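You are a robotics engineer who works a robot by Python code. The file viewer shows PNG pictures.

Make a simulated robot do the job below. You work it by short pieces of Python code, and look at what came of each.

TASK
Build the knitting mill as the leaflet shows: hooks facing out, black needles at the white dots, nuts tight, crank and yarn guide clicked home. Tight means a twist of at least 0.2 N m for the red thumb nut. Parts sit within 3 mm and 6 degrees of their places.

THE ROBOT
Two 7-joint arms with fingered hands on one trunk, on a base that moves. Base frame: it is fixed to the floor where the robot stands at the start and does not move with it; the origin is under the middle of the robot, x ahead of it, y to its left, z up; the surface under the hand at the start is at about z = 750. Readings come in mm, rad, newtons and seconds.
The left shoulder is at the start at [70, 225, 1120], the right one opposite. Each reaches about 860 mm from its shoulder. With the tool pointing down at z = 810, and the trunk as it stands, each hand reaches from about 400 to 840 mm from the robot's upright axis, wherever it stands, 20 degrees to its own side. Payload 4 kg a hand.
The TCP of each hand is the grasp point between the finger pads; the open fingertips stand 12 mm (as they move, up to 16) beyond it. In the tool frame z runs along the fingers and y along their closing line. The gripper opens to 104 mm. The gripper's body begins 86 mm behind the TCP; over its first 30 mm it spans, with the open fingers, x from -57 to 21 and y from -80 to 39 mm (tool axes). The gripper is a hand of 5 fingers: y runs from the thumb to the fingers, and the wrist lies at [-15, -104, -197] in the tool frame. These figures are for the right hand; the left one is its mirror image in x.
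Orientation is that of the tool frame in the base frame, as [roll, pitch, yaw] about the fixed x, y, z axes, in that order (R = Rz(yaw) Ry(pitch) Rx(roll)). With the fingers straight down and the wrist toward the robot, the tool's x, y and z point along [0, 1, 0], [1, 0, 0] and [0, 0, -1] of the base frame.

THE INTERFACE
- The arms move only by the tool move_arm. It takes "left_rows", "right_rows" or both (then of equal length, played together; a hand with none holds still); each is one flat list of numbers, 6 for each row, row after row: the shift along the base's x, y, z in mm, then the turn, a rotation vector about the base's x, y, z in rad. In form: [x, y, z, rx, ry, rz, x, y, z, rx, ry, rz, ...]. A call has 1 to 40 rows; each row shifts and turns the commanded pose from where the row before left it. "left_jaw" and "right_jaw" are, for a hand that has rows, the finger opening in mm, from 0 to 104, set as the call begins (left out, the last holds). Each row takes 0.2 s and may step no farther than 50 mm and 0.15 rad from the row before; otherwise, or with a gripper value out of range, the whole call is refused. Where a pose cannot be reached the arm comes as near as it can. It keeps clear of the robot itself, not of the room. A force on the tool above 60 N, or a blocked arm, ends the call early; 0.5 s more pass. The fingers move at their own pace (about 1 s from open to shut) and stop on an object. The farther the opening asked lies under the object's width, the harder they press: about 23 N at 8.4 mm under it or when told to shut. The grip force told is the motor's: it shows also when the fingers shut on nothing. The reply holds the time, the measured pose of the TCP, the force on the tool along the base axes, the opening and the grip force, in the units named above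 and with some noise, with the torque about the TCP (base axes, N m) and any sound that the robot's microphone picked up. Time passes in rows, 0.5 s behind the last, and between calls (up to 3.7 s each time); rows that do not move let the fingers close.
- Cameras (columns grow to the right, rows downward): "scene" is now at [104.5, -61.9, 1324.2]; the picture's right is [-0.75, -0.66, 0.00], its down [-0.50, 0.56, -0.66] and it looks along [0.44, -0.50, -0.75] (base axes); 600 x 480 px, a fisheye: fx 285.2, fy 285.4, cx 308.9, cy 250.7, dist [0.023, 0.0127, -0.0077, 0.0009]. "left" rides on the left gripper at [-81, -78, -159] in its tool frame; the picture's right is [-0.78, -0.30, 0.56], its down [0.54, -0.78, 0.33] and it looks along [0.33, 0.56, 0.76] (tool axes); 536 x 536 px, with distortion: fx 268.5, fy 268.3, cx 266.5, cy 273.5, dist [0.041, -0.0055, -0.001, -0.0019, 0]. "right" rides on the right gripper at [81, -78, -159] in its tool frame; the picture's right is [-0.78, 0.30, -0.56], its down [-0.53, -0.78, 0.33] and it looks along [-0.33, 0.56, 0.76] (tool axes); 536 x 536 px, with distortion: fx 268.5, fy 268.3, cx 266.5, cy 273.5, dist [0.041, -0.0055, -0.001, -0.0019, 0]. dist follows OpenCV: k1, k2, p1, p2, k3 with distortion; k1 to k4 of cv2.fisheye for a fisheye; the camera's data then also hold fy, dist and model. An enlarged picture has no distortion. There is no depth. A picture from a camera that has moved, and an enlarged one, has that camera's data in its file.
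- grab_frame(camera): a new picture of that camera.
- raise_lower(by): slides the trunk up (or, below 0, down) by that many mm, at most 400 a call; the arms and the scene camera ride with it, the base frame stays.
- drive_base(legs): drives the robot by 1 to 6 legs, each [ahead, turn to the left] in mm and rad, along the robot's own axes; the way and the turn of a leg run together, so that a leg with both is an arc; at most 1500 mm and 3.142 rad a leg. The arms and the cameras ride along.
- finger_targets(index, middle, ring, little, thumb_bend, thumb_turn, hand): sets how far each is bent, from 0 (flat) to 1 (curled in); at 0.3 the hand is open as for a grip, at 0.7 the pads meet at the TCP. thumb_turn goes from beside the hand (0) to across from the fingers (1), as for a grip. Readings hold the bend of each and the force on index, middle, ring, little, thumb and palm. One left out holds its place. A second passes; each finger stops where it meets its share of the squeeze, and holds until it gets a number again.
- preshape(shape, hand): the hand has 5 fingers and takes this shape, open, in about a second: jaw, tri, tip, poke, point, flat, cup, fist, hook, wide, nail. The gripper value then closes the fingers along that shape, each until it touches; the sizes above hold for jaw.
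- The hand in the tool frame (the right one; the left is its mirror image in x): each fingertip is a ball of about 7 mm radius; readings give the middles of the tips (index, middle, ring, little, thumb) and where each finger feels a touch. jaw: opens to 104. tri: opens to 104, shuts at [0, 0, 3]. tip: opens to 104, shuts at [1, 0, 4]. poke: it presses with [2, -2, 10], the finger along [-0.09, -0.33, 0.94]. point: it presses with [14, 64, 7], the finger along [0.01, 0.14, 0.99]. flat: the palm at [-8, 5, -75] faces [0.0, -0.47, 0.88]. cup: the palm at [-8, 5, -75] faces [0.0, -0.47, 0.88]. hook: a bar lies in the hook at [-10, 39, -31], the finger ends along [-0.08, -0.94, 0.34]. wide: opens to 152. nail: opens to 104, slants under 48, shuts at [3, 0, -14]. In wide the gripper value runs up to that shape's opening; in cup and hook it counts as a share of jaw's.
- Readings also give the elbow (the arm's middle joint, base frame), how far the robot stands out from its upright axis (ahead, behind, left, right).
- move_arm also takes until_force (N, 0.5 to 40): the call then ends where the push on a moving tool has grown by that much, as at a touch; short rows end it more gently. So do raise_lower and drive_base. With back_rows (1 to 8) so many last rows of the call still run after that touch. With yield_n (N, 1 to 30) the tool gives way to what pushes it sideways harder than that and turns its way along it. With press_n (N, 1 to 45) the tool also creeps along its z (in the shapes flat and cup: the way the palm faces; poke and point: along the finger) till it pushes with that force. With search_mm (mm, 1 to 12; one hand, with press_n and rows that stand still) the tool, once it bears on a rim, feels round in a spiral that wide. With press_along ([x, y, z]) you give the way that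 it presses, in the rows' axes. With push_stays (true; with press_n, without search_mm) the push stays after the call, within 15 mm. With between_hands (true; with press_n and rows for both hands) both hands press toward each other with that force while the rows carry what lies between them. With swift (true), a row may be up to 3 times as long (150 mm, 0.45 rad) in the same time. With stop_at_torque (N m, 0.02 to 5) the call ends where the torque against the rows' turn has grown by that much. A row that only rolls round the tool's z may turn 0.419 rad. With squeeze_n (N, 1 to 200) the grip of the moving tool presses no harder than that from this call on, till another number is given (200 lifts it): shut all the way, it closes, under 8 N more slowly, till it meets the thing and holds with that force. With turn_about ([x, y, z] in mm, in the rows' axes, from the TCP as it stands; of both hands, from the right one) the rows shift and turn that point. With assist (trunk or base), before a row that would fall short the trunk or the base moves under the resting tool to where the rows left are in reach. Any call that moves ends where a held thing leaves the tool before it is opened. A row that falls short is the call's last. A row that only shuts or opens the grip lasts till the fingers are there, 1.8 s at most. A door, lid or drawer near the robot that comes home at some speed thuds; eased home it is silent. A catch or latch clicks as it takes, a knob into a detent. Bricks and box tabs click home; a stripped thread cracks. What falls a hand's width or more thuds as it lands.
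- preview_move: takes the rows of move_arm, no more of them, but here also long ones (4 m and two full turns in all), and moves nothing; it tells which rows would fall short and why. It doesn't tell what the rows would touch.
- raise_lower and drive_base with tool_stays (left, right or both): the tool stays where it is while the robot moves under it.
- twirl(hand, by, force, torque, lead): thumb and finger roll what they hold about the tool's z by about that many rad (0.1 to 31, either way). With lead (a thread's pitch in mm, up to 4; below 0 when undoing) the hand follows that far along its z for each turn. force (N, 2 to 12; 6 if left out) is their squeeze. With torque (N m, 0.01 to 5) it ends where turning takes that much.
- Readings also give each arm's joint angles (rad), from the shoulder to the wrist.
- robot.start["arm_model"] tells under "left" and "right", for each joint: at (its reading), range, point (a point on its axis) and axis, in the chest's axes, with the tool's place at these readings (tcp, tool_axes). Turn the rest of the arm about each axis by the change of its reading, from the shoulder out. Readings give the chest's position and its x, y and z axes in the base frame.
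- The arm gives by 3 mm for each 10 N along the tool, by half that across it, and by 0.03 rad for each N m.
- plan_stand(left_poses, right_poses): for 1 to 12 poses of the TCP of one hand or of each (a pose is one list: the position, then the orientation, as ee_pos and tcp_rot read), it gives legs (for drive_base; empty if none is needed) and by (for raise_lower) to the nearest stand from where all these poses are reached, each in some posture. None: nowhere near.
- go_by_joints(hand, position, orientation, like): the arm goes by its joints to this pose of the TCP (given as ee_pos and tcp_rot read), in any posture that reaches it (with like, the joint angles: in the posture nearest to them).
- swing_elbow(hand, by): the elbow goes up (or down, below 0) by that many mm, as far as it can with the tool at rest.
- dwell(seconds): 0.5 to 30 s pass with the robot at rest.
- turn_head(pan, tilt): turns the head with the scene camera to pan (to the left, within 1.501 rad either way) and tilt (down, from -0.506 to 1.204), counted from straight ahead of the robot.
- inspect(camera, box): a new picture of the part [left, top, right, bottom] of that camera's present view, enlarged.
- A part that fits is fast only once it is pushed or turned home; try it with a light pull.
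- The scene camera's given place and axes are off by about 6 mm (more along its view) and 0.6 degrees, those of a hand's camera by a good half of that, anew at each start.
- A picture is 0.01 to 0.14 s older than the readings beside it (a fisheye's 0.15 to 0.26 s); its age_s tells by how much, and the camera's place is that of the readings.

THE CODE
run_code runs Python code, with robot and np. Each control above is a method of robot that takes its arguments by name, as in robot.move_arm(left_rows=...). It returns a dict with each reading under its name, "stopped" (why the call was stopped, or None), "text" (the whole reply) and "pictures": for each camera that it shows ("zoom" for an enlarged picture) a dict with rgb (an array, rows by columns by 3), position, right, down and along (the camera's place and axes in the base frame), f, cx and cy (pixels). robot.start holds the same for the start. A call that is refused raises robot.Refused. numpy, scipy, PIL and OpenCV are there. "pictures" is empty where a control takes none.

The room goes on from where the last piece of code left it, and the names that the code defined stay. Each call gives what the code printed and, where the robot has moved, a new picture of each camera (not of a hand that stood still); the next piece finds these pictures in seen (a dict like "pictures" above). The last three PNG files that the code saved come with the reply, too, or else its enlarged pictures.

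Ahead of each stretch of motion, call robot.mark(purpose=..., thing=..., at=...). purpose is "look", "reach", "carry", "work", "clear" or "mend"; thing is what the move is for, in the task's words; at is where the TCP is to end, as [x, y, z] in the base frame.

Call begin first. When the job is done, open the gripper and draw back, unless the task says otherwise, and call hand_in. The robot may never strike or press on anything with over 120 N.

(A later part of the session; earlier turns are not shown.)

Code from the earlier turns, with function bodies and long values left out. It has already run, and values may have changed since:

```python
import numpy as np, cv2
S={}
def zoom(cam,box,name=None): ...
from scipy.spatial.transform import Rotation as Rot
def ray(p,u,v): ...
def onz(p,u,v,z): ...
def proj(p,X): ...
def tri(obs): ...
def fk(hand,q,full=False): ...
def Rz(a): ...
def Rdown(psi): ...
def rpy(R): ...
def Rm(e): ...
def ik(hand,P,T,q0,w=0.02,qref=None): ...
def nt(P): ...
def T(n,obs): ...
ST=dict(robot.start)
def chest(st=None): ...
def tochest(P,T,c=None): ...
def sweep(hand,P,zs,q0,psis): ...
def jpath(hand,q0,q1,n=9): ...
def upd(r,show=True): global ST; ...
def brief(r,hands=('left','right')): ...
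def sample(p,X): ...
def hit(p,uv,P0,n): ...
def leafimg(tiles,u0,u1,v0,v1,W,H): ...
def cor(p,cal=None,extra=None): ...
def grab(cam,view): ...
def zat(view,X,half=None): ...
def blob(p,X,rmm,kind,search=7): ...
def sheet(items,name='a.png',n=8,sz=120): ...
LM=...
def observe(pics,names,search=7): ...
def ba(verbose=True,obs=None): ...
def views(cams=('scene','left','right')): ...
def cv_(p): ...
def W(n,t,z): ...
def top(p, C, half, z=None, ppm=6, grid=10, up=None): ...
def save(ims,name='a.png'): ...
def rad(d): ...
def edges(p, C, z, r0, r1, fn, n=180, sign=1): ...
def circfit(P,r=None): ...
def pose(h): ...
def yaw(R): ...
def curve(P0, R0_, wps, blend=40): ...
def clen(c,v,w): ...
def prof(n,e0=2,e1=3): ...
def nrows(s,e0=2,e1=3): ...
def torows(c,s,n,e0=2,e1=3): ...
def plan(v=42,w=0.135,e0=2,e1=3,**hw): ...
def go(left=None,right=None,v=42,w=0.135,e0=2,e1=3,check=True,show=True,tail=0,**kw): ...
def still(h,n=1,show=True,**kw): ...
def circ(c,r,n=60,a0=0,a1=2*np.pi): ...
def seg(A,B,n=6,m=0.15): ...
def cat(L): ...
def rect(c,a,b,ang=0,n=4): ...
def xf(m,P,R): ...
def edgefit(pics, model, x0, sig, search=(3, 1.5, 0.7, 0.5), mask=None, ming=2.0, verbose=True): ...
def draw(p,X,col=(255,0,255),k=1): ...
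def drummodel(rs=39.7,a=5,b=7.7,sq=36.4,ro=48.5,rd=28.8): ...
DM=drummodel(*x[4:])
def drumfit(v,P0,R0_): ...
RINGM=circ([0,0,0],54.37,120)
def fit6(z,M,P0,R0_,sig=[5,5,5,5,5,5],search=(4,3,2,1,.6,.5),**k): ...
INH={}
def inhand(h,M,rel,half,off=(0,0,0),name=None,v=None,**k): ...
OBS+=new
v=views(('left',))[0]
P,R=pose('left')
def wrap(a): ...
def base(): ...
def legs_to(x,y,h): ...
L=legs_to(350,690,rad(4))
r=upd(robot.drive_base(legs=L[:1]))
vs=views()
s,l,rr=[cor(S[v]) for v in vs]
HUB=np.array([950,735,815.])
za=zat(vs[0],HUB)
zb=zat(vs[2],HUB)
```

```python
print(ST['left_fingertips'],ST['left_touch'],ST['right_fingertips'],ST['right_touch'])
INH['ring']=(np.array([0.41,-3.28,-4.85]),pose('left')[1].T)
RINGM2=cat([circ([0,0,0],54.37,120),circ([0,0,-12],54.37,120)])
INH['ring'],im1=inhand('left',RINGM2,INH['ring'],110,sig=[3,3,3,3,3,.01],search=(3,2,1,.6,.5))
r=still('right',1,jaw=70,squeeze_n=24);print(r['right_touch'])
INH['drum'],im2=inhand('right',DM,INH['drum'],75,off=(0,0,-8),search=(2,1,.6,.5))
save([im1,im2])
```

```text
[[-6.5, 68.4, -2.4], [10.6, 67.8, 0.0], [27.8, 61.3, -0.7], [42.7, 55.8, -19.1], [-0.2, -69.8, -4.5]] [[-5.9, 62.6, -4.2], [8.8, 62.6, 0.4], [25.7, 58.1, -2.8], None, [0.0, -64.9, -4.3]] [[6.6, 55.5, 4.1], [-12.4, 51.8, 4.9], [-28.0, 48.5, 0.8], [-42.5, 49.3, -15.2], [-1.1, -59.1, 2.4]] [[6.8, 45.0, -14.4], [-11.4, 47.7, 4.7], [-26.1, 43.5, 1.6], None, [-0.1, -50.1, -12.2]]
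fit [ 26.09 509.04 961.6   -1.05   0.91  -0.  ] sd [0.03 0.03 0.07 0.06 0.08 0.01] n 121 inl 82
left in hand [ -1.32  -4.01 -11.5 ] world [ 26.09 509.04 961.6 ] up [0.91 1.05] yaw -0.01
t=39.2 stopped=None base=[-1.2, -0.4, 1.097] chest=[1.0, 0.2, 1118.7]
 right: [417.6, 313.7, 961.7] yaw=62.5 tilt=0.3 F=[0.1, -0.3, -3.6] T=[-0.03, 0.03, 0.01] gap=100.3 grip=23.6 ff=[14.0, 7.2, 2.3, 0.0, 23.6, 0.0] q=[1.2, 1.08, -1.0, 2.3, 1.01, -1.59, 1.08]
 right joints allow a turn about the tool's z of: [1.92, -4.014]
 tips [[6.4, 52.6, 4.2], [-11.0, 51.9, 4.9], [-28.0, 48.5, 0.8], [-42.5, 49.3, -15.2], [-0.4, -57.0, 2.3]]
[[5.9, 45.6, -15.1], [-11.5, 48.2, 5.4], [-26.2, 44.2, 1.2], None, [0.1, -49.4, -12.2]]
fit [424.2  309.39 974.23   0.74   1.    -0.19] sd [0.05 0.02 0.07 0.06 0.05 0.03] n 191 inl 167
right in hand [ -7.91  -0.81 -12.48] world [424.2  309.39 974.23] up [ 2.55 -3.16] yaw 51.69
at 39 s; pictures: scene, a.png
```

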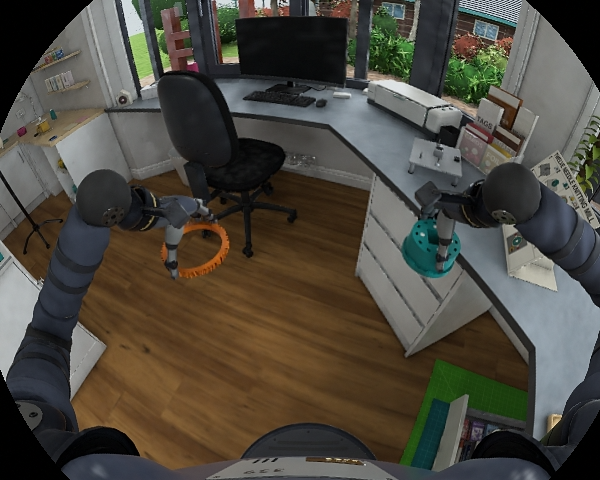

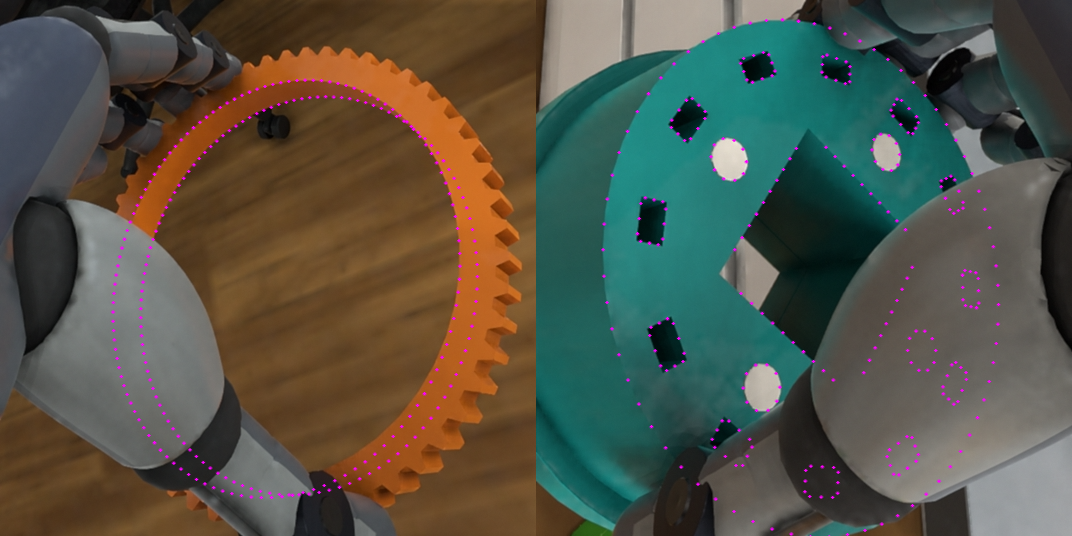

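```python
def camrel(p,P,R):
    Rc=np.stack([p['right'],p['down'],p['along']],1);return R.T@(p['position']-P),R.T@Rc
for h in('left','right'):
    P0=np.array(robot.start[h+'_ee_pos']);R0_=Rm(robot.start[h+'_tcp_rot'])
    a=camrel(robot.start['pictures'][h],P0,R0_);print(h,'start',a[0],a[1].ravel()*100)
    for i in range(2):
        rr=robot.grab_frame(camera=h);p=rr['pictures'][h]
        b=camrel(p,*pose(h));print(h,'now',b[0],b[1].ravel()*100,p['position'],p['age_s'])
print(rr.keys(),rr['text'])
print(pose('left'),pose('right'))
print([ (k,S[k]['position']) for k in S if k[0]=='l' and k[1:].isdigit()])
```

```text
left start [ -78.67  -78.67 -158.33] [-77.47  53.69  33.39 -29.75 -77.55  55.67  55.79  33.2   76.06]
left now [ -81.16  -77.05 -158.9 ] [-77.61  53.6   33.22 -29.73 -77.56  55.69  55.63  33.34  76.12] [  36.4  401.  1108.9] 0.028
left now [ -81.16  -77.05 -158.9 ] [-77.61  53.6   33.22 -29.73 -77.56  55.69  55.63  33.34  76.12] [  36.4  401.  1108.9] 0.028
right start [  81.45  -76.76 -160.6 ] [-77.64 -53.39 -33.47  29.52 -77.74  55.54 -55.67  33.24  76.13]
right now [  80.41  -77.25 -159.  ] [-77.6  -53.51 -33.39  29.59 -77.63  55.65 -55.7   33.31  76.07] [ 310.1  283.  1120.5] 0.051
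right now [  80.41  -77.25 -159.  ] [-77.6  -53.51 -33.39  29.59 -77.63  55.65 -55.7   33.31  76.07] [ 310.1  283.  1120.5] 0.051
dict_keys(['stopped', 'text', 'taken', 'pictures']) taken
(array([ 28.2, 512.9, 950.2]), array([[-0.74,  0.67,  0.  ],
       [ 0.67,  0.74,  0.  ],
       [ 0.  ,  0.  , -1.  ]])) (array([417.6, 313.7, 961.7]), array([[-0.89,  0.46,  0.  ],
       [ 0.46,  0.89, -0.  ],
       [-0.  , -0.  , -1.  ]]))
[('l0', array([ 420.5, -180.6, 1198.8])), ('l2', array([ 342.3,   98. , 1060.2])), ('l4', array([ 352.3,   52.9, 1058.1])), ('l5', array([ 297.8, -195.2, 1058.8])), ('l8', array([ 314.3, -304. ,  958.9])), ('l9', array([ 313.9, -304.9,  963.6])), ('l10', array([ 357.8, -180. , 1108.7])), ('l12', array([ 357.8, -180. , 1108.7])), ('l13', array([ 358.3, -180.6, 1108. ])), ('l15', array([ 358.3, -180.6, 1108. ])), ('l16', array([  36.2,  401. , 1108.8])), ('l17', array([  36.2,  401. , 1108.8])), ('l19', array([  36.2,  401. , 1108.8]))]
at 39 s; pictures: none, as the robot has not moved
```

```python
def orth(M):
    u,_,vt=np.linalg.svd(M);return u@vt
MR=orth(np.array([[-77.62,-53.52,-33.34],[29.65,-77.62,55.62],[-55.68,33.28,76.09]]))
MOUNT={'right':(np.array([81,-77.7,-159.]),MR),'left':(np.array([-81,-77.7,-159.]),orth(np.diag([-1,1,1])@MR@np.diag([-1,1,1])))}
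print(MOUNT['left'][1]*100)
def hp(p,P=None,R=None):
    # hand picture placed by a tool pose (default: the tool frame itself)
    P=np.zeros(3) if P is None else P;R=np.eye(3) if R is None else R
    m,M=MOUNT[p['cam']];q=dict(p);Rc=R@M
    q.update(position=P+R@m,right=Rc[:,0],down=Rc[:,1],along=Rc[:,2]);return cor(q)
def best(h,v):
    # tool pose: mean of the TCP reading and the one implied by the camera's data
    P,R=pose(h);p=S[v];m,M=MOUNT[h];R2=orth(np.stack([p['right'],p['down'],p['along']],1))@M.T
    Rb=orth(R+R2);return (P+p['position']-Rb@m)/2,Rb
def arc_to(x,y,h):
    b=base();dh=wrap(h-b[2]);sg=np.sign(dh)
    A=np.array([[np.cos(b[2]),sg*(np.sin(h)-np.sin(b[2]))],[np.sin(b[2]),sg*(np.cos(b[2])-np.cos(h))]])
    s,rho=np.linalg.solve(A,np.array([x,y])-b[:2]);return [[float(s),0],[float(rho*abs(dh)),float(dh)]]
L=arc_to(360,590,rad(13));print(L)
r=upd(robot.drive_base(legs=L));print(r['stands out'],r['left_elbow'],r['right_elbow'])
```

```text
[[-77.6   53.53  33.35]
 [-29.64 -77.63  55.63]
 [ 55.67  33.29  76.11]]
[[581.7344841386309, 0], [121.69764204082641, -0.8690757011045398]]
t=45.4 stopped=None base=[359.0, 586.2, 0.23] chest=[355.2, 586.3, 1118.4]
 left: [766.0, 896.4, 950.1] yaw=-2.0 tilt=0.1 F=[-0.3, 0.0, -0.1] T=[0.01, 0.0, 0.01] gap=121.3 grip=4.8 ff=[4.8, 1.8, 1.7, 0.1, 7.9, 0.0] q=[0.73, 0.8, -0.42, 2.28, 0.92, -1.76, 0.61]
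 right: [863.9, 471.5, 961.1] yaw=12.8 tilt=0.3 F=[0.6, 0.5, -3.1] T=[0.02, -0.01, -0.01] gap=100.0 grip=23.1 ff=[12.8, 6.8, 2.2, 0.1, 21.8, 0.2] q=[1.2, 1.08, -1.0, 2.3, 1.01, -1.59, 1.08]
[554.0, 270.0, 534.0, 581.0] [485.2, 1086.4, 953.2] [697.2, 147.4, 1067.1]
at 45 s; pictures: scene, right, left
```

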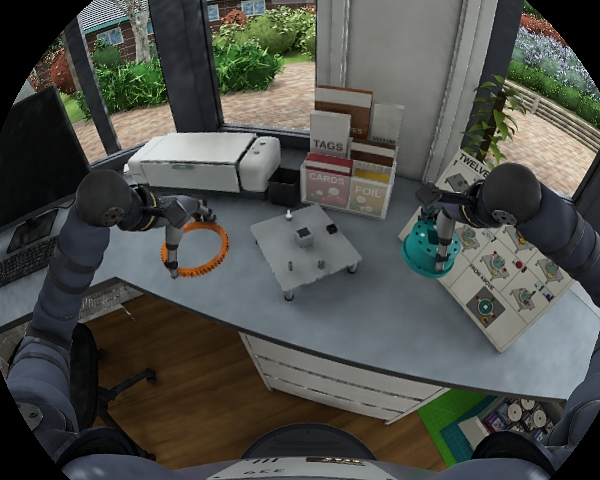

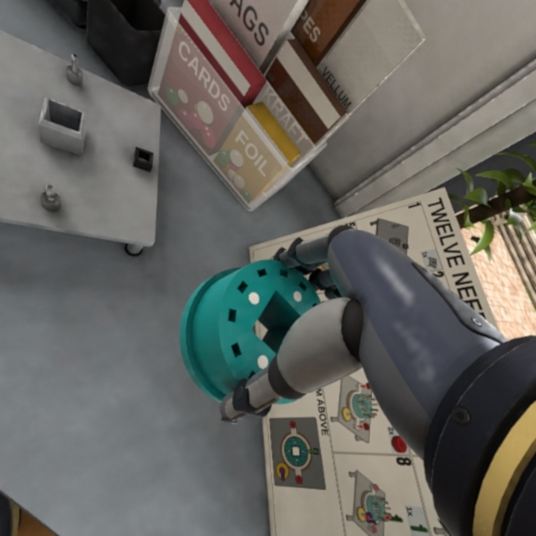

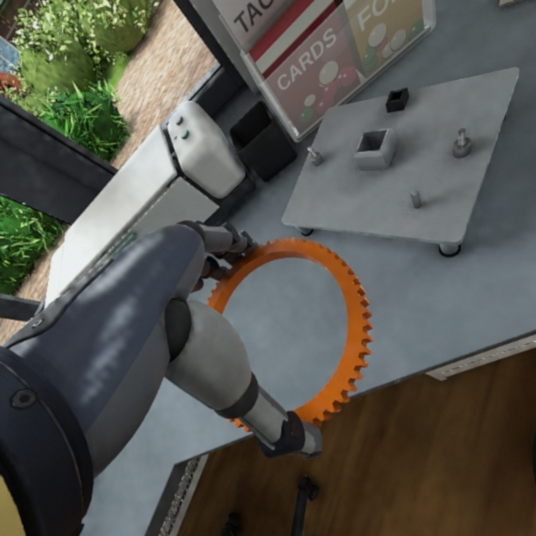

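```python
vs=views();print(vs);VB=vs
HUB=np.array([945,730,825.])
zs=[zat(vs[0],HUB),zat(vs[1],HUB,45),zat(vs[2],HUB,45)];S['hub']=zs
save([z['rgb'] for z in zs])
S['plate']=[zat(vs[0],HUB,62),zat(vs[1],HUB+[0,-10,-20],125),zat(vs[2],HUB,110)]
save([z['rgb'] for z in S['plate']],'b.png')
```

```text
['s21', 'l21', 'r21']
at 45 s; pictures: a.png, b.png
```

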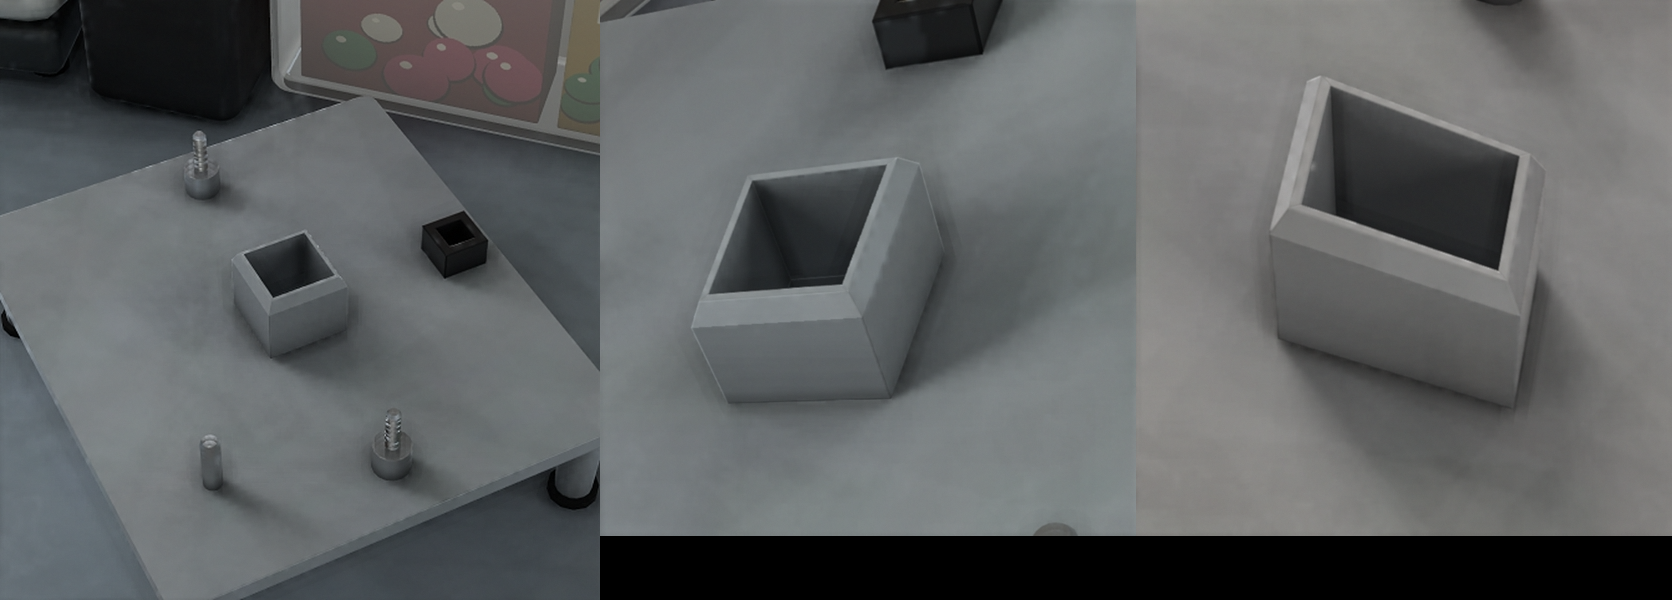

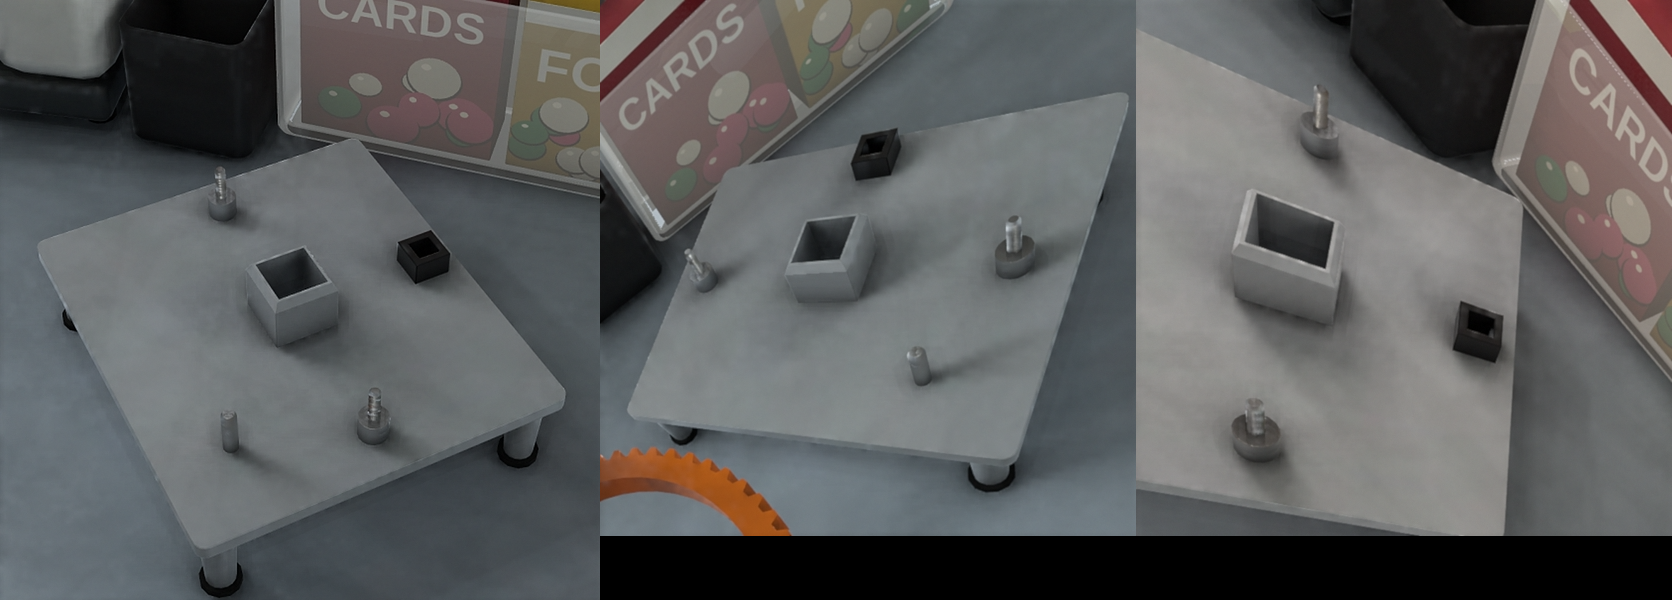

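```python
zs=S['hub'];pl=S['plate']
cs={'h-+':[(244,255),(110,294),(194,86)],'h++':[(305,234),(152,181),(382,155)],'h+-':[(333,273),(287,165),(364,270)],'h--':[(274,295),(242,285),(166,204)]}
for n,uv in cs.items():
    X,e=tri([(cor(z),*u) for z,u in zip(zs,uv)]);print(n,X,e);LM[n]=(X,0,'corner')
HC=np.mean([LM[n][0] for n in cs],0);print(HC)
def T3(n,pics,uv):
    X,e=tri([(cor(z),*u) for z,u in zip(pics,uv) if u]);print(n,X,nt(X-HC),e);return X
T3('hub base --',zs,[(272,355),(291,398),(143,338)])
T3('hub shoulder --',zs,[(269,315),(260,317),(135,234)])
T3('stud near top',pl,[(375,390),(413,218),(118,402)])
T3('stud far top',pl,[(220,169),(88,251),(184,87)])
T3('shaft top',pl,[(229,413),(316,351),None])
T3('socket',pl,[(423,246),(276,146),(345,324)])
T3('corner --',pl,[(203,551),(421,461),None]);T3('corner ++',pl,[(356,138),(128,170),(387,199)]);T3('corner +-',pl,[(566,399),(530,92),None]);T3('corner -+',pl,[(37,241),(27,416),None])
def hubmodel(a,ot,o,hs,hb):
    L=[rect([0,0,0],a,a,0,12),rect([0,0,0],ot,ot,0,12),rect([0,0,-hs],o,o,0,12),rect([0,0,-hb],o,o,0,12)]
    for x in(-1,1):
        for y in(-1,1): L.append(seg([x*o/2,y*o/2,-hs],[x*o/2,y*o/2,-hb],8))
    return cat(L)
res=[]
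for z in zs:
    x=edgefit([cor(z)],lambda x,i:xf(rect([0,0,0],x[4],x[4],0,16),x[:3],Rz(rad(x[3]))),[*HC,-49,28],[3,3,.01,3,1],search=(2,1,.6,.5))
```

```text
h-+ [955.99 756.48 835.47] [0.03 0.24 0.21]
h++ [974.19 735.27 835.33] [0.45 0.45 0.26]
h+- [953.32 717.62 835.57] [0.76 0.21 0.56]
h-- [935.21 738.64 835.71] [0.85 0.3  0.65]
[954.68 737.   835.52]
hub base -- [929.62 738.84 805.07] [-17.83 -17.7  -30.45] [1.04 0.44 0.72]
hub shoulder -- [929.82 739.26 830.23] [-18.02 -17.28  -5.29] [0.21 0.32 0.52]
stud near top [885.67 678.94 837.61] [ -1.45 -90.17   2.08] [0.05 0.58 0.63]
stud far top [1022.31  794.64  837.73] [ 0.87 88.86  2.21] [0.2  0.13 0.09]
shaft top [861.89 744.72 830.34] [-66.7  -64.96  -5.18] [0.06 0.06]
socket [1005.36  675.64  819.25] [ 79.56  -2.01 -16.27] [1.09 0.78 0.42]
corner -- [798.08 741.15 806.29] [-105.87 -115.46  -29.23] [1.22 1.22]
corner ++ [1105.44  734.35  804.93] [100.91 112.04 -30.6 ] [0.54 0.89 1.43]
corner +- [929.42 588.36 805.42] [  95.61 -116.58  -30.1 ] [0.81 0.81]
corner -+ [978.77 892.04 799.73] [-101.21  119.9   -35.79] [1.65 1.65]
fit [954.87 737.25 835.52 -49.83  27.84] sd [0.02 0.02 0.01 0.12 0.02] n 64 inl 64
fit [955.07 737.09 835.52 -49.82  27.84] sd [0.02 0.02 0.01 0.12 0.02] n 64 inl 64
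fit [954.15 736.8  835.52 -49.96  27.93] sd [0.02 0.02 0.01 0.11 0.02] n 64 inl 64
at 45 s; pictures: none, as the robot has not moved
```

```python
HY=rad(-49.87);HC=np.array([954.7,737.05,835.5]);ZP=805.2
for z in zs:
    x=edgefit([cor(z)],lambda x,i:xf(rect([0,0,0],27.86,27.86,0,16),x[:3],Rz(rad(x[3]))),[*HC,-49.9],[3,3,.01,3],search=(1,.6,.5),verbose=False)
    for n,(a,b) in {'h-+':(-1,1),'h++':(1,1),'h+-':(1,-1),'h--':(-1,-1)}.items():
        OBS.append((n,z,*proj(cor(z),x[:3]+Rz(rad(x[3]))@[a*13.93,b*13.93,0])))
ba(['h++','h--','pin','nut2'])
def inhand(h,M,rel,half,off=(0,0,0),v=None,**k):
    v=v or views((h,))[0];P,R=pose(h)
    z=hp(zat(v,P+R@rel[0]+np.array(off),half));Pd,Rd,im=fit6(z,M,rel[0],rel[1],**k)
    Rw=R@Rd;print(h,'in hand',Pd,'world',P+R@Pd,'up',(Rw[:,2]*57.3)[:2],'yaw',np.degrees(np.arctan2(Rw[1,0],Rw[0,0])).round(2))
    return (Pd,Rd),im
INH['drum'],im2=inhand('right',DM,INH['drum'],75,off=(0,0,-8),search=(4,3,2,1,.6,.5),v=vs[2])
def toolfor(Pobj,Robj,rel):
    R=Robj@rel[1].T;return np.array(Pobj,float)-R@rel[0],R
HC=np.mean([LM[n][0] for n in cs],0);print(HC);ZP=HC[2]-30.3
Pt,Rt=toolfor([HC[0],HC[1],HC[2]+50+12],Rz(HY+np.pi/2),INH['drum']);print(Pt,np.degrees(yaw(Rt)))
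robot.mark(purpose='carry',thing='drum',at=(Pt-[0,0,42]).tolist())
r=go(right=[(Pt+[0,0,45],Rt),(Pt,None)],v=30,w=0.08,e0=3)
vs=views(('scene','right'))
INH['drum'],im2=inhand('right',DM,INH['drum'],75,off=(0,0,-8),search=(2,1,.6,.5),v=vs[1])
save([zat(vs[0],HC)['rgb'],im2])
```

```text
cost 35.8 dof 124 rms mm 0.17 worst [('pin', 's2', np.float64(0.96)), ('dotR', 's2', np.float64(0.7)), ('earN', 'l0', np.float64(0.57))]
scene [ 3.79 -1.16  0.25] [-2.31 -2.32  0.44] sd [0.71 1.64 1.6 ] [1.53 1.26 1.28]
left [-1.76  1.12  3.71] [0.37 1.65 0.04] sd [1.31 0.9  1.58] [1.5  2.13 1.45]
right [-1.08 -0.48 -2.89] [-0.68 -1.41 -2.11] sd [1.23 0.98 1.55] [1.68 1.63 1.44]
h++ [974.87 735.94 835.06] [  84.15 1218.57  835.06] [1.22 0.86 2.26]
h-- [935.55 739.22 835.12] [  55.88 1191.04  835.12] [1.09 0.82 2.24]
nut2 [ 494.1  -434.72  770.98] [652.24  87.7  770.98] [0.83 0.87 2.07]
pin [ 352.8  -557.26  767.82] [652.03 -99.34 767.82] [0.72 0.92 2.06]
fit [ -7.    -0.5  -11.75   0.01   0.34   0.1 ] sd [0.03 0.03 0.05 0.04 0.06 0.02] n 195 inl 170
right in hand [ -7.    -0.5  -11.75] world [864.97 464.62 972.88] up [-0.74 -4.33] yaw 1.85
[955.21 737.58 835.09]
[950.55 741.51 884.83] 50.970088562141896
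t=48.8 stopped=None base=[359.0, 586.2, 0.23] chest=[355.2, 586.5, 1118.6]
 right: [952.2, 741.5, 883.2] yaw=51.1 tilt=4.9 F=[0.1, -0.1, -2.6] T=[0.01, 0.06, -0.01] gap=100.2 grip=22.7 ff=[13.0, 7.5, 2.1, 0.1, 21.9, 0.0] q=[1.26, 0.3, -1.23, 1.46, 0.94, -1.23, 0.41]
 right joints allow a turn about the tool's z of: [2.094, -1.396]
fit [ -7.2   -0.33 -11.09  -0.28   0.08  -0.18] sd [0.03 0.04 0.07 0.05 0.06 0.03] n 189 inl 167
right in hand [ -7.2   -0.33 -11.09] world [957.11 737.56 894.83] up [-0.34 -0.18] yaw 40.46
at 49 s; pictures: scene, right, a.png
```

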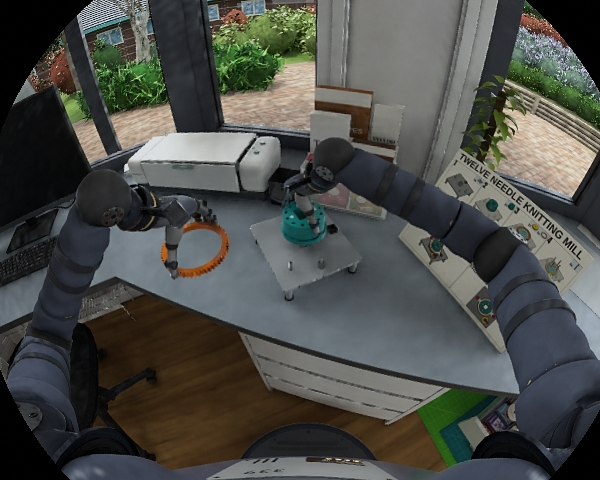

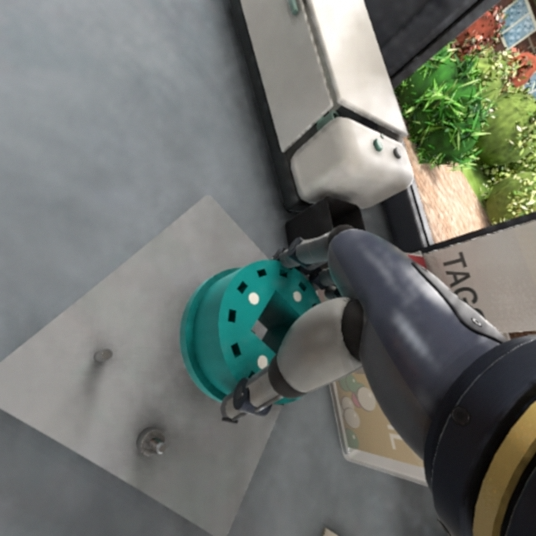

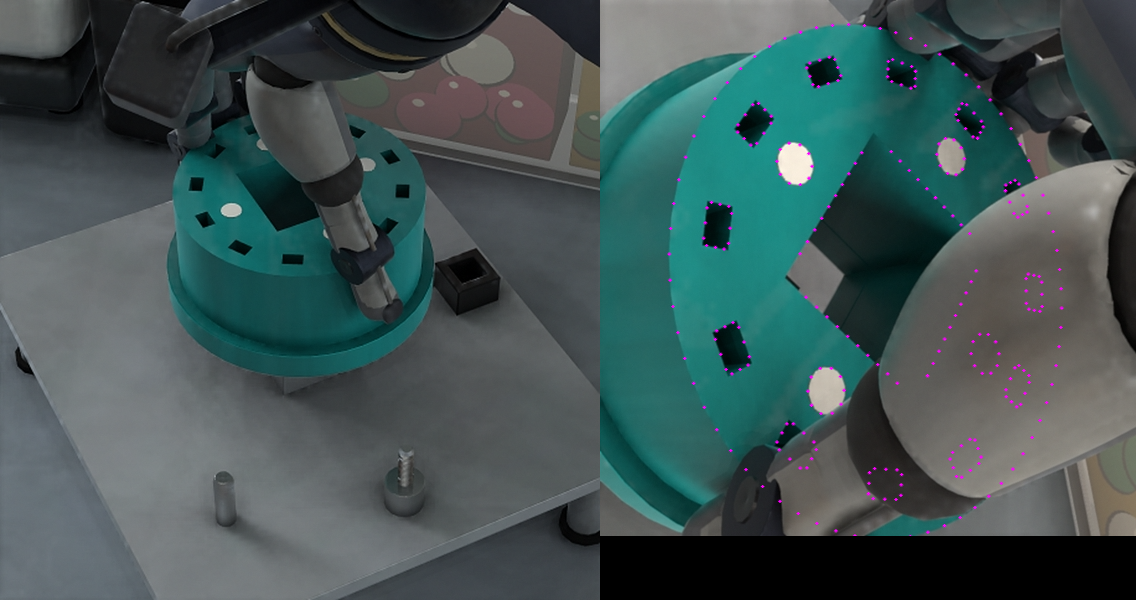

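```python
def aspose(z,ref):
    # give picture z the refined pose of an earlier picture of the same, unmoved camera
    q=dict(z);b=cv_(S[ref])
    for k in('position','right','down','along'): q[k]=b[k]
    return q
vs=views();P,R=best('right',vs[2]);print(P)
P0=P+R@INH['drum'][0];R0d=R@INH['drum'][1];print(P0)
z1=aspose(zat(vs[0],P0),VB[0]);z2=aspose(zat(vs[1],P0,60),VB[1])
Pd,Rd,im=fit6([z1,z2],DM,P0,R0d,search=(3,2,1,.6,.5));save([im[:, :]]) if False else None
```

```text
[952.01 741.57 884.02]
[956.94 737.63 895.65]
fit [958.11 738.29 894.69  -0.11  -0.09   0.01] sd [0.03 0.01 0.03 0.03 0.02 0.02] n 498 inl 358
Traceback (most recent call last):
  File "code39", line 10, in <module>
    Pd,Rd,im=fit6([z1,z2],DM,P0,R0d,search=(3,2,1,.6,.5));save([im[:, :]]) if False else None
             ~~~~^^^^^^^^^^^^^^^^^^^^^^^^^^^^^^^^^^^^^^^^
  File "code29", line 7, in fit6
    return x[:3],Rot.from_rotvec(rad(x[3:])).as_matrix()@R0_,np.hstack([draw(q,m(x,0)[0]) for q in zs])
                                                             ~~~~~~~~~^^^^^^^^^^^^^^^^^^^^^^^^^^^^^^^^^
ValueError: all the input array dimensions except for the concatenation axis must match exactly, but along dimension 0, the array at index 0 has size 600 and the array at index 1 has size 536
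at 49 s; pictures: 208_zoom.png, 209_zoom.png
```

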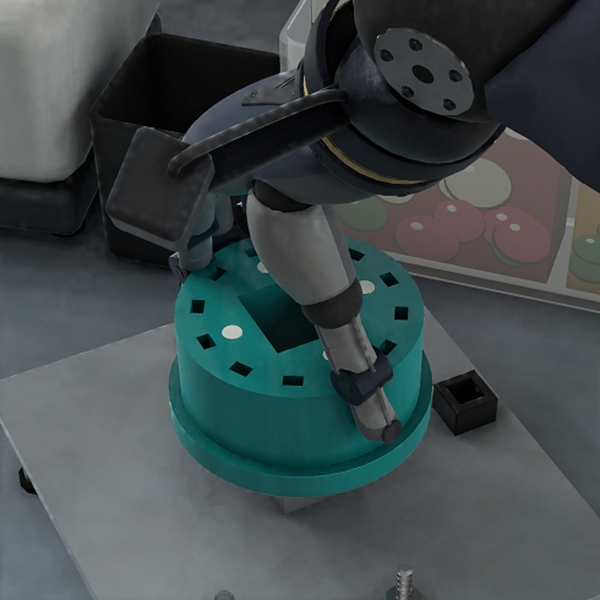

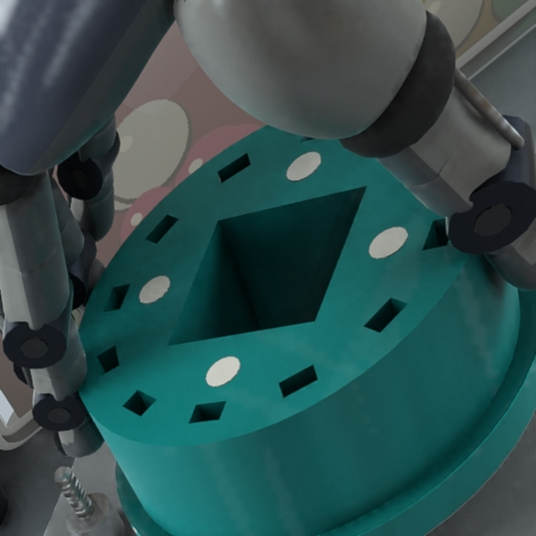

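```python
def hst(ims):
    H=max(i.shape[0] for i in ims);return np.hstack([np.pad(i,((0,H-i.shape[0]),(0,0),(0,0))) for i in ims])
def fit6(z,M,P0,R0_,sig=[5,5,5,5,5,5],search=(4,3,2,1,.6,.5),**k):
    zs=z if isinstance(z,list) else [z]
    m=lambda x,i:xf(M,x[:3],Rot.from_rotvec(rad(x[3:])).as_matrix()@R0_)
    x=edgefit(zs,m,[*P0,0,0,0],sig,search=search,**k)
    return x[:3],Rot.from_rotvec(rad(x[3:])).as_matrix()@R0_,hst([draw(q,m(x,0)[0]) for q in zs])
def rows(h,R_,show=True,**kw):
    if 'jaw' in kw: kw[h+'_jaw']=kw.pop('jaw')
    R_=[list(a)+[0]*(6-len(a)) for a in R_]
    r=upd(robot.move_arm(**{h+'_rows':np.array(R_,float).ravel().round(5).tolist()},**kw),False)
    if show: brief(r,[h])
    return r
r=rows('right',[[-2,-.5,-3,0,0.003,-0.003],[-1,-.2,-4,0,0.003,-0.002]]+[[0,0,-4.5]]*7+[[0,0,-2]]*3,until_force=7)
```

```text
t=51.4 stopped=None base=[359.0, 586.2, 0.23] chest=[354.4, 587.4, 1118.7]
 right: [949.0, 742.1, 842.5] yaw=50.7 tilt=4.7 F=[1.7, -0.4, 4.8] T=[-0.06, 0.04, -0.02] gap=100.2 grip=22.8 ff=[13.5, 7.5, 2.5, 0.0, 22.3, 0.0] q=[1.2, 0.3, -1.25, 1.45, 0.88, -1.18, 0.42]
 right joints allow a turn about the tool's z of: [1.92, -1.396]
at 51 s; pictures: scene, right
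```

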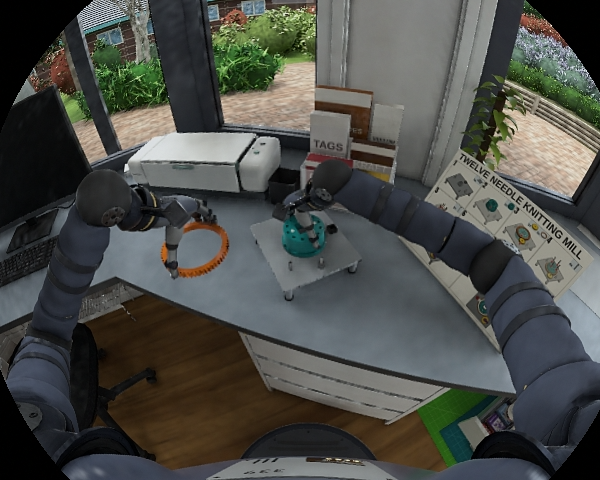

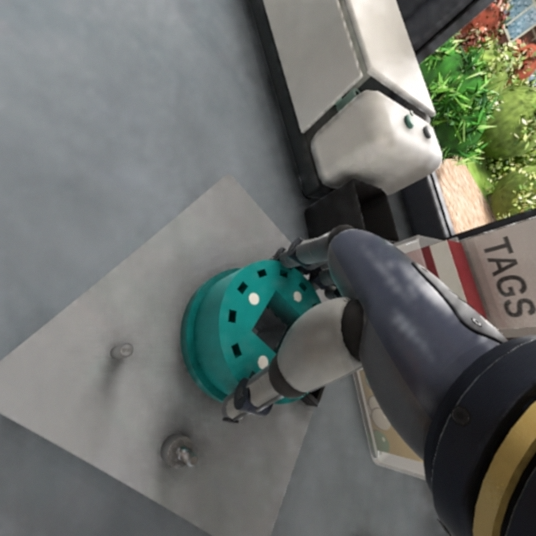

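```python
def B(x,y,z):
    b=base();return np.array([b[0],b[1],0])+Rz(b[2])@np.array([x,y,z],float)
def Rb(d): return Rdown(base()[2]+rad(d))
robot.mark(purpose='clear',thing='drum',at=B(480,-170,950).tolist())
r=still('right',1,jaw=116,show=False)
P,R=pose('right')
r=go(right=[(P+[0,0,75],None,25),(B(480,-170,950),Rb(10))],e0=3)
vs=views();VB=vs
P0=np.array([HC[0],HC[1],855.0]);R0d=Rz(HY+np.pi/2)
for v in vs:
    z=cor(zat(v,P0,50 if v[0]=='s' else 70));Pd,Rd,im=fit6(z,DM,P0,R0d,sig=[5,5,5,.3,.3,3],search=(3,2,1,.6,.5))
INH['ring'],im1=inhand('left',RINGM2,(np.array([0,-3.5,-7.]),pose('left')[1].T),110,sig=[3,3,3,3,3,.01],search=(3,2,1,.6,.5),v=vs[1])
P,R=pose('left');z1=cor(zat(vs[0],P,50));z2=cor(zat(vs[1],P,110))
Pd,Rd,im=fit6([z1,z2],RINGM2,P+R@INH['ring'][0],R@INH['ring'][1],sig=[3,3,3,3,3,.01],search=(3,2,1,.6,.5));print(R.T@(Pd-P),Rd[:,2]*57.3)
save([im])
```

```text
t=56.3 stopped=None base=[359.0, 586.2, 0.23] chest=[355.0, 586.7, 1119.8]
 right: [859.0, 526.7, 946.6] yaw=23.2 tilt=0.1 F=[-0.2, 0.1, 1.3] T=[-0.02, 0.01, 0.01] gap=113.8 grip=0.2 ff=[0.0, 0.1, 0.0, 0.0, 0.1, 0.0] q=[1.15, 0.92, -1.0, 2.26, 0.96, -1.56, 0.99]
 right joints allow a turn about the tool's z of: [1.92, -3.84]
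fit [952.35 736.91 856.36  -0.04   0.17   0.04] sd [0.14 0.04 0.14 0.03 0.03 0.02] n 296 inl 282
fit [953.76 738.88 855.71  -0.26   0.18  -0.04] sd [0.08 0.03 0.07 0.03 0.03 0.02] n 296 inl 273
fit [955.08 737.09 855.45  -0.11  -0.01  -0.04] sd [0.05 0.05 0.07 0.03 0.03 0.02] n 296 inl 267
fit [ 0.79 -0.72 -5.62  0.04  2.21 -0.  ] sd [0.02 0.04 0.09 0.06 0.05 0.01] n 137 inl 121
left in hand [ 0.79 -0.72 -5.62] world [763.7  897.32 955.52] up [-0.04 -2.21] yaw 0.0
fit [766.29 900.3  951.67   0.48  -0.58  -0.  ] sd [0.03 0.02 0.04 0.03 0.03 0.01] n 323 inl 164
[ 3.86  1.76 -1.76] [-0.62 -2.68 57.23]
at 56 s; pictures: scene, right, a.png
```

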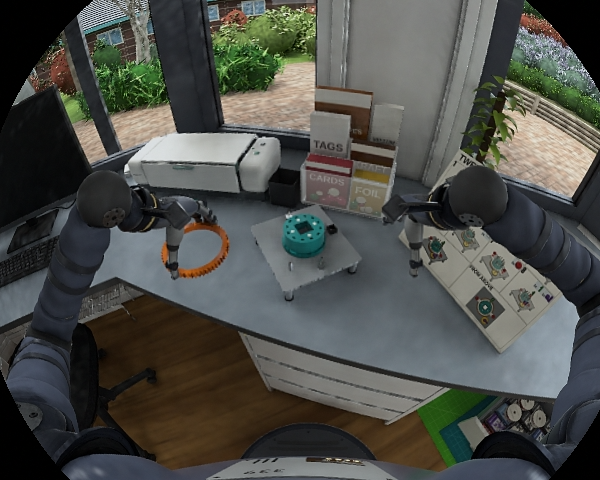

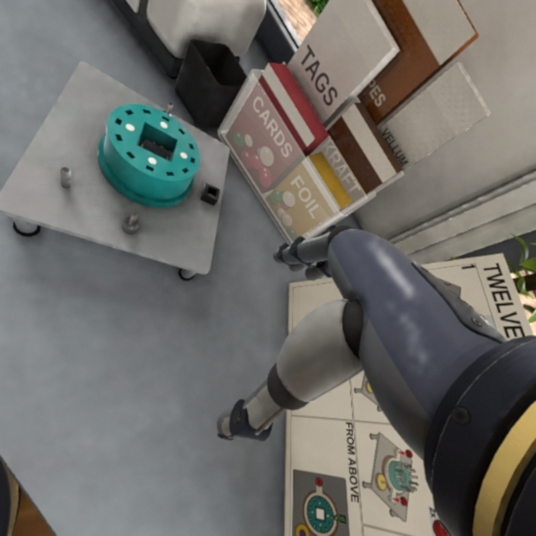

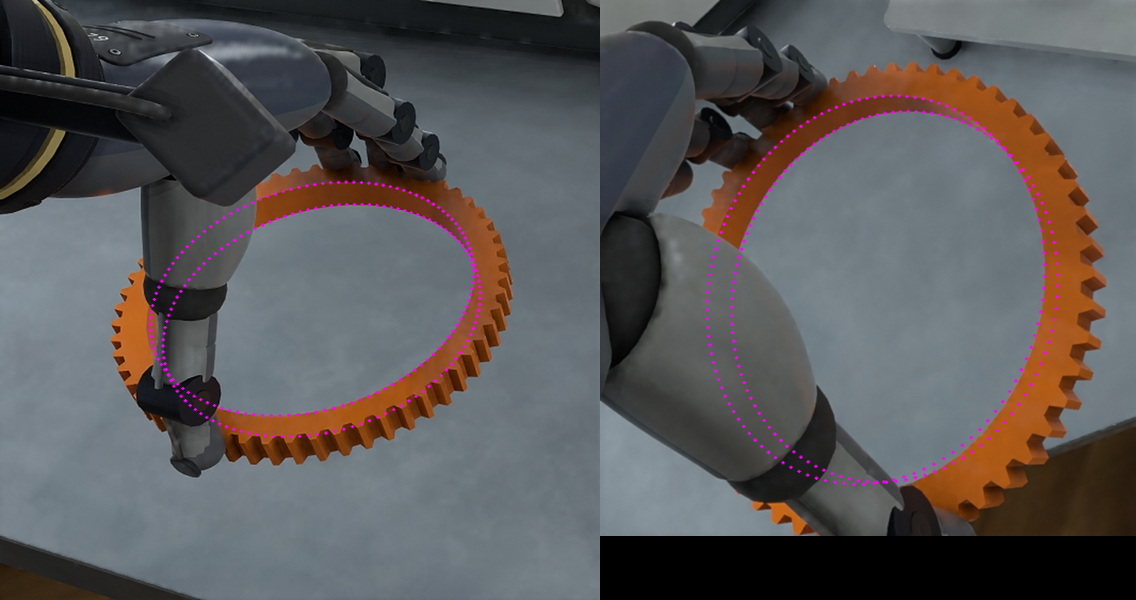

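```python
DC=np.array([954.3,737.6,855.4]);RD=Rz(HY)
Rl=Rdown(rad(-21));up=Rl@INH['ring'][1][:,2]
Rl=Rot.from_rotvec(np.cross(up,[0,0,1])).as_matrix()@Rl
Pt=DC+[0,0,22]-Rl@INH['ring'][0]
robot.mark(purpose='carry',thing='ring gear',at=[Pt[0],Pt[1],812])
r=go(left=[(Pt+[0,0,45],Rl),(Pt,None)],v=30,w=0.08,e0=3)
def tofr(h,Pw,Rw=None):
    P,R=pose(h);return R.T@(np.array(Pw)-P),R.T@(np.eye(3) if Rw is None else Rw)
def ringmodel(rel,h,th=12):
    top_=circ([0,0,0],54.37,120);bot=circ([0,0,-th],54.37,120)
    c=rel[1].T@(hp(S[VL])['position']-rel[0])
    vis=((c-bot[0])[:,:2]*(-bot[0][:,:2])).sum(1)/54.37>12
    return cat([top_,(bot[0][vis],bot[1][vis])])
def ringdrum(show=True):
    global VL
    VL=views(('left',))[0];P,R=pose('left')
    z=hp(zat(VL,P+R@INH['ring'][0],110))
    Pr_,Rr_,im1=fit6(z,ringmodel(INH['ring'],'left'),*INH['ring'],sig=[2,2,2,2,2,.01],search=(2,1,.6,.5));INH['ring']=(Pr_,Rr_)
    Pd,Rd,im2=fit6(z,DM,*tofr('left',DC,RD),sig=[4,4,4,.5,.5,2],search=(4,3,2,1,.6,.5))
    Rw=RD@Rd.T
    print('ring - drum (world)',Rw@(Pr_-Pd),'ring tilt',(Rw@Rr_[:,2])[:2]*57.3,'drum seen at',P+R@Pd)
    save([im1,im2]);return Rw@(Pr_-Pd),Rw@Rr_[:,2]
d,u=ringdrum()
```

```text
t=59.3 stopped=None base=[359.0, 586.2, 0.23] chest=[355.2, 586.7, 1119.8]
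 left: [956.0, 737.2, 873.0] yaw=-21.0 tilt=2.3 F=[0.6, 1.0, -0.6] T=[0.0, -0.02, -0.05] gap=119.9 grip=5.0 ff=[5.9, 2.3, 2.4, 0.0, 10.5, 0.0] q=[0.96, 0.24, -0.8, 1.49, 0.73, -1.38, 0.25]
 left joints allow a turn about the tool's z of: [1.571, -2.269]
fit [ 0.75 -0.35 -4.81 -0.12  0.14 -0.  ] sd [0.03 0.04 0.09 0.06 0.06 0.01] n 123 inl 111
fit [ 1.51 -1.35 17.   -0.02 -0.16  0.09] sd [0.02 0.02 0.05 0.05 0.05 0.02] n 249 inl 225
ring - drum (world) [ 0.86 -0.27 21.83] ring tilt [-0.29 -0.11] drum seen at [955.11 738.43 855.94]
at 59 s; pictures: scene, left, a.png
```

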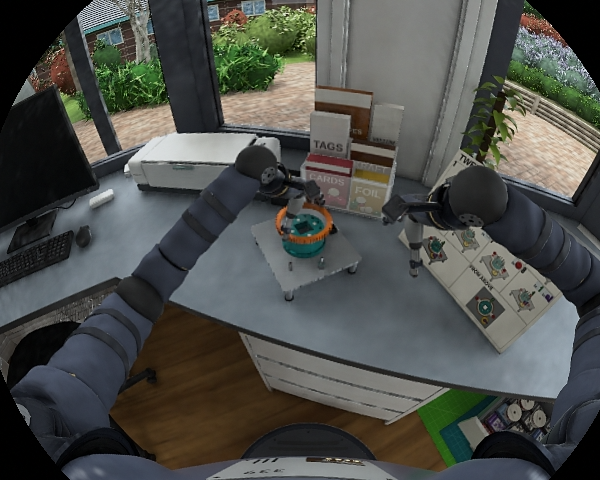

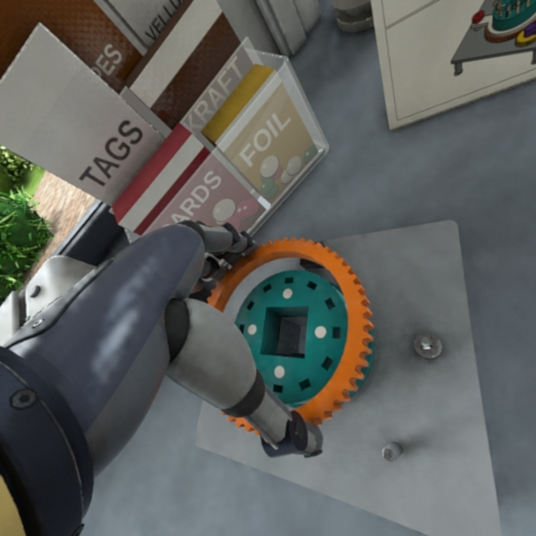

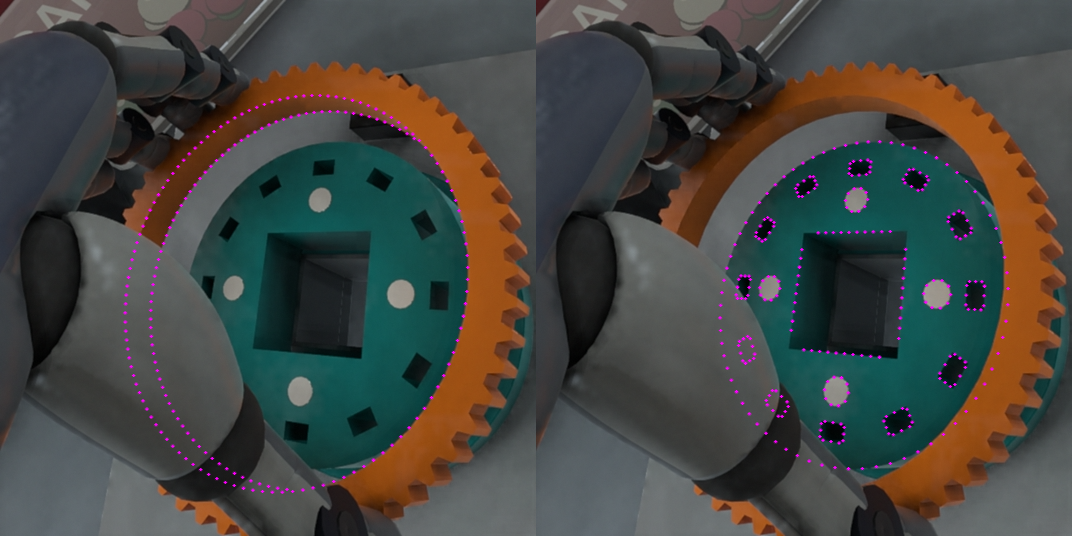

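```python
r=rows('left',[[-.6,.2,-4],[-.3,.1,-5]]+[[0,0,-5]]*7,until_force=3)
d,u=ringdrum()
vs=views(('right',));save([zat(vs[0],DC-[0,0,25],75)['rgb']],'b.png')
```

```text
t=61.5 stopped=None base=[359.0, 586.2, 0.23] chest=[355.1, 586.7, 1119.8]
 left: [954.4, 737.2, 829.2] yaw=-20.9 tilt=2.2 F=[0.8, -0.2, -0.4] T=[-0.03, -0.05, 0.03] gap=120.6 grip=5.4 ff=[5.7, 2.3, 2.5, 0.0, 10.4, 0.0] q=[0.89, 0.25, -0.82, 1.47, 0.7, -1.29, 0.22]
 left joints allow a turn about the tool's z of: [1.396, -1.745]
fit [ 1.09 -0.09 -5.18 -1.06  0.31  0.  ] sd [0.03 0.04 0.1  0.08 0.09 0.01] n 84 inl 47
fit [ -1.81   0.72 -26.99  -0.04  -0.19   0.05] sd [0.03 0.03 0.06 0.05 0.05 0.03] n 208 inl 198
ring - drum (world) [  0.08   2.26 -21.9 ] ring tilt [-1.43 -0.17] drum seen at [954.68 736.25 856.24]
at 62 s; pictures: scene, left, a.png, b.png
```

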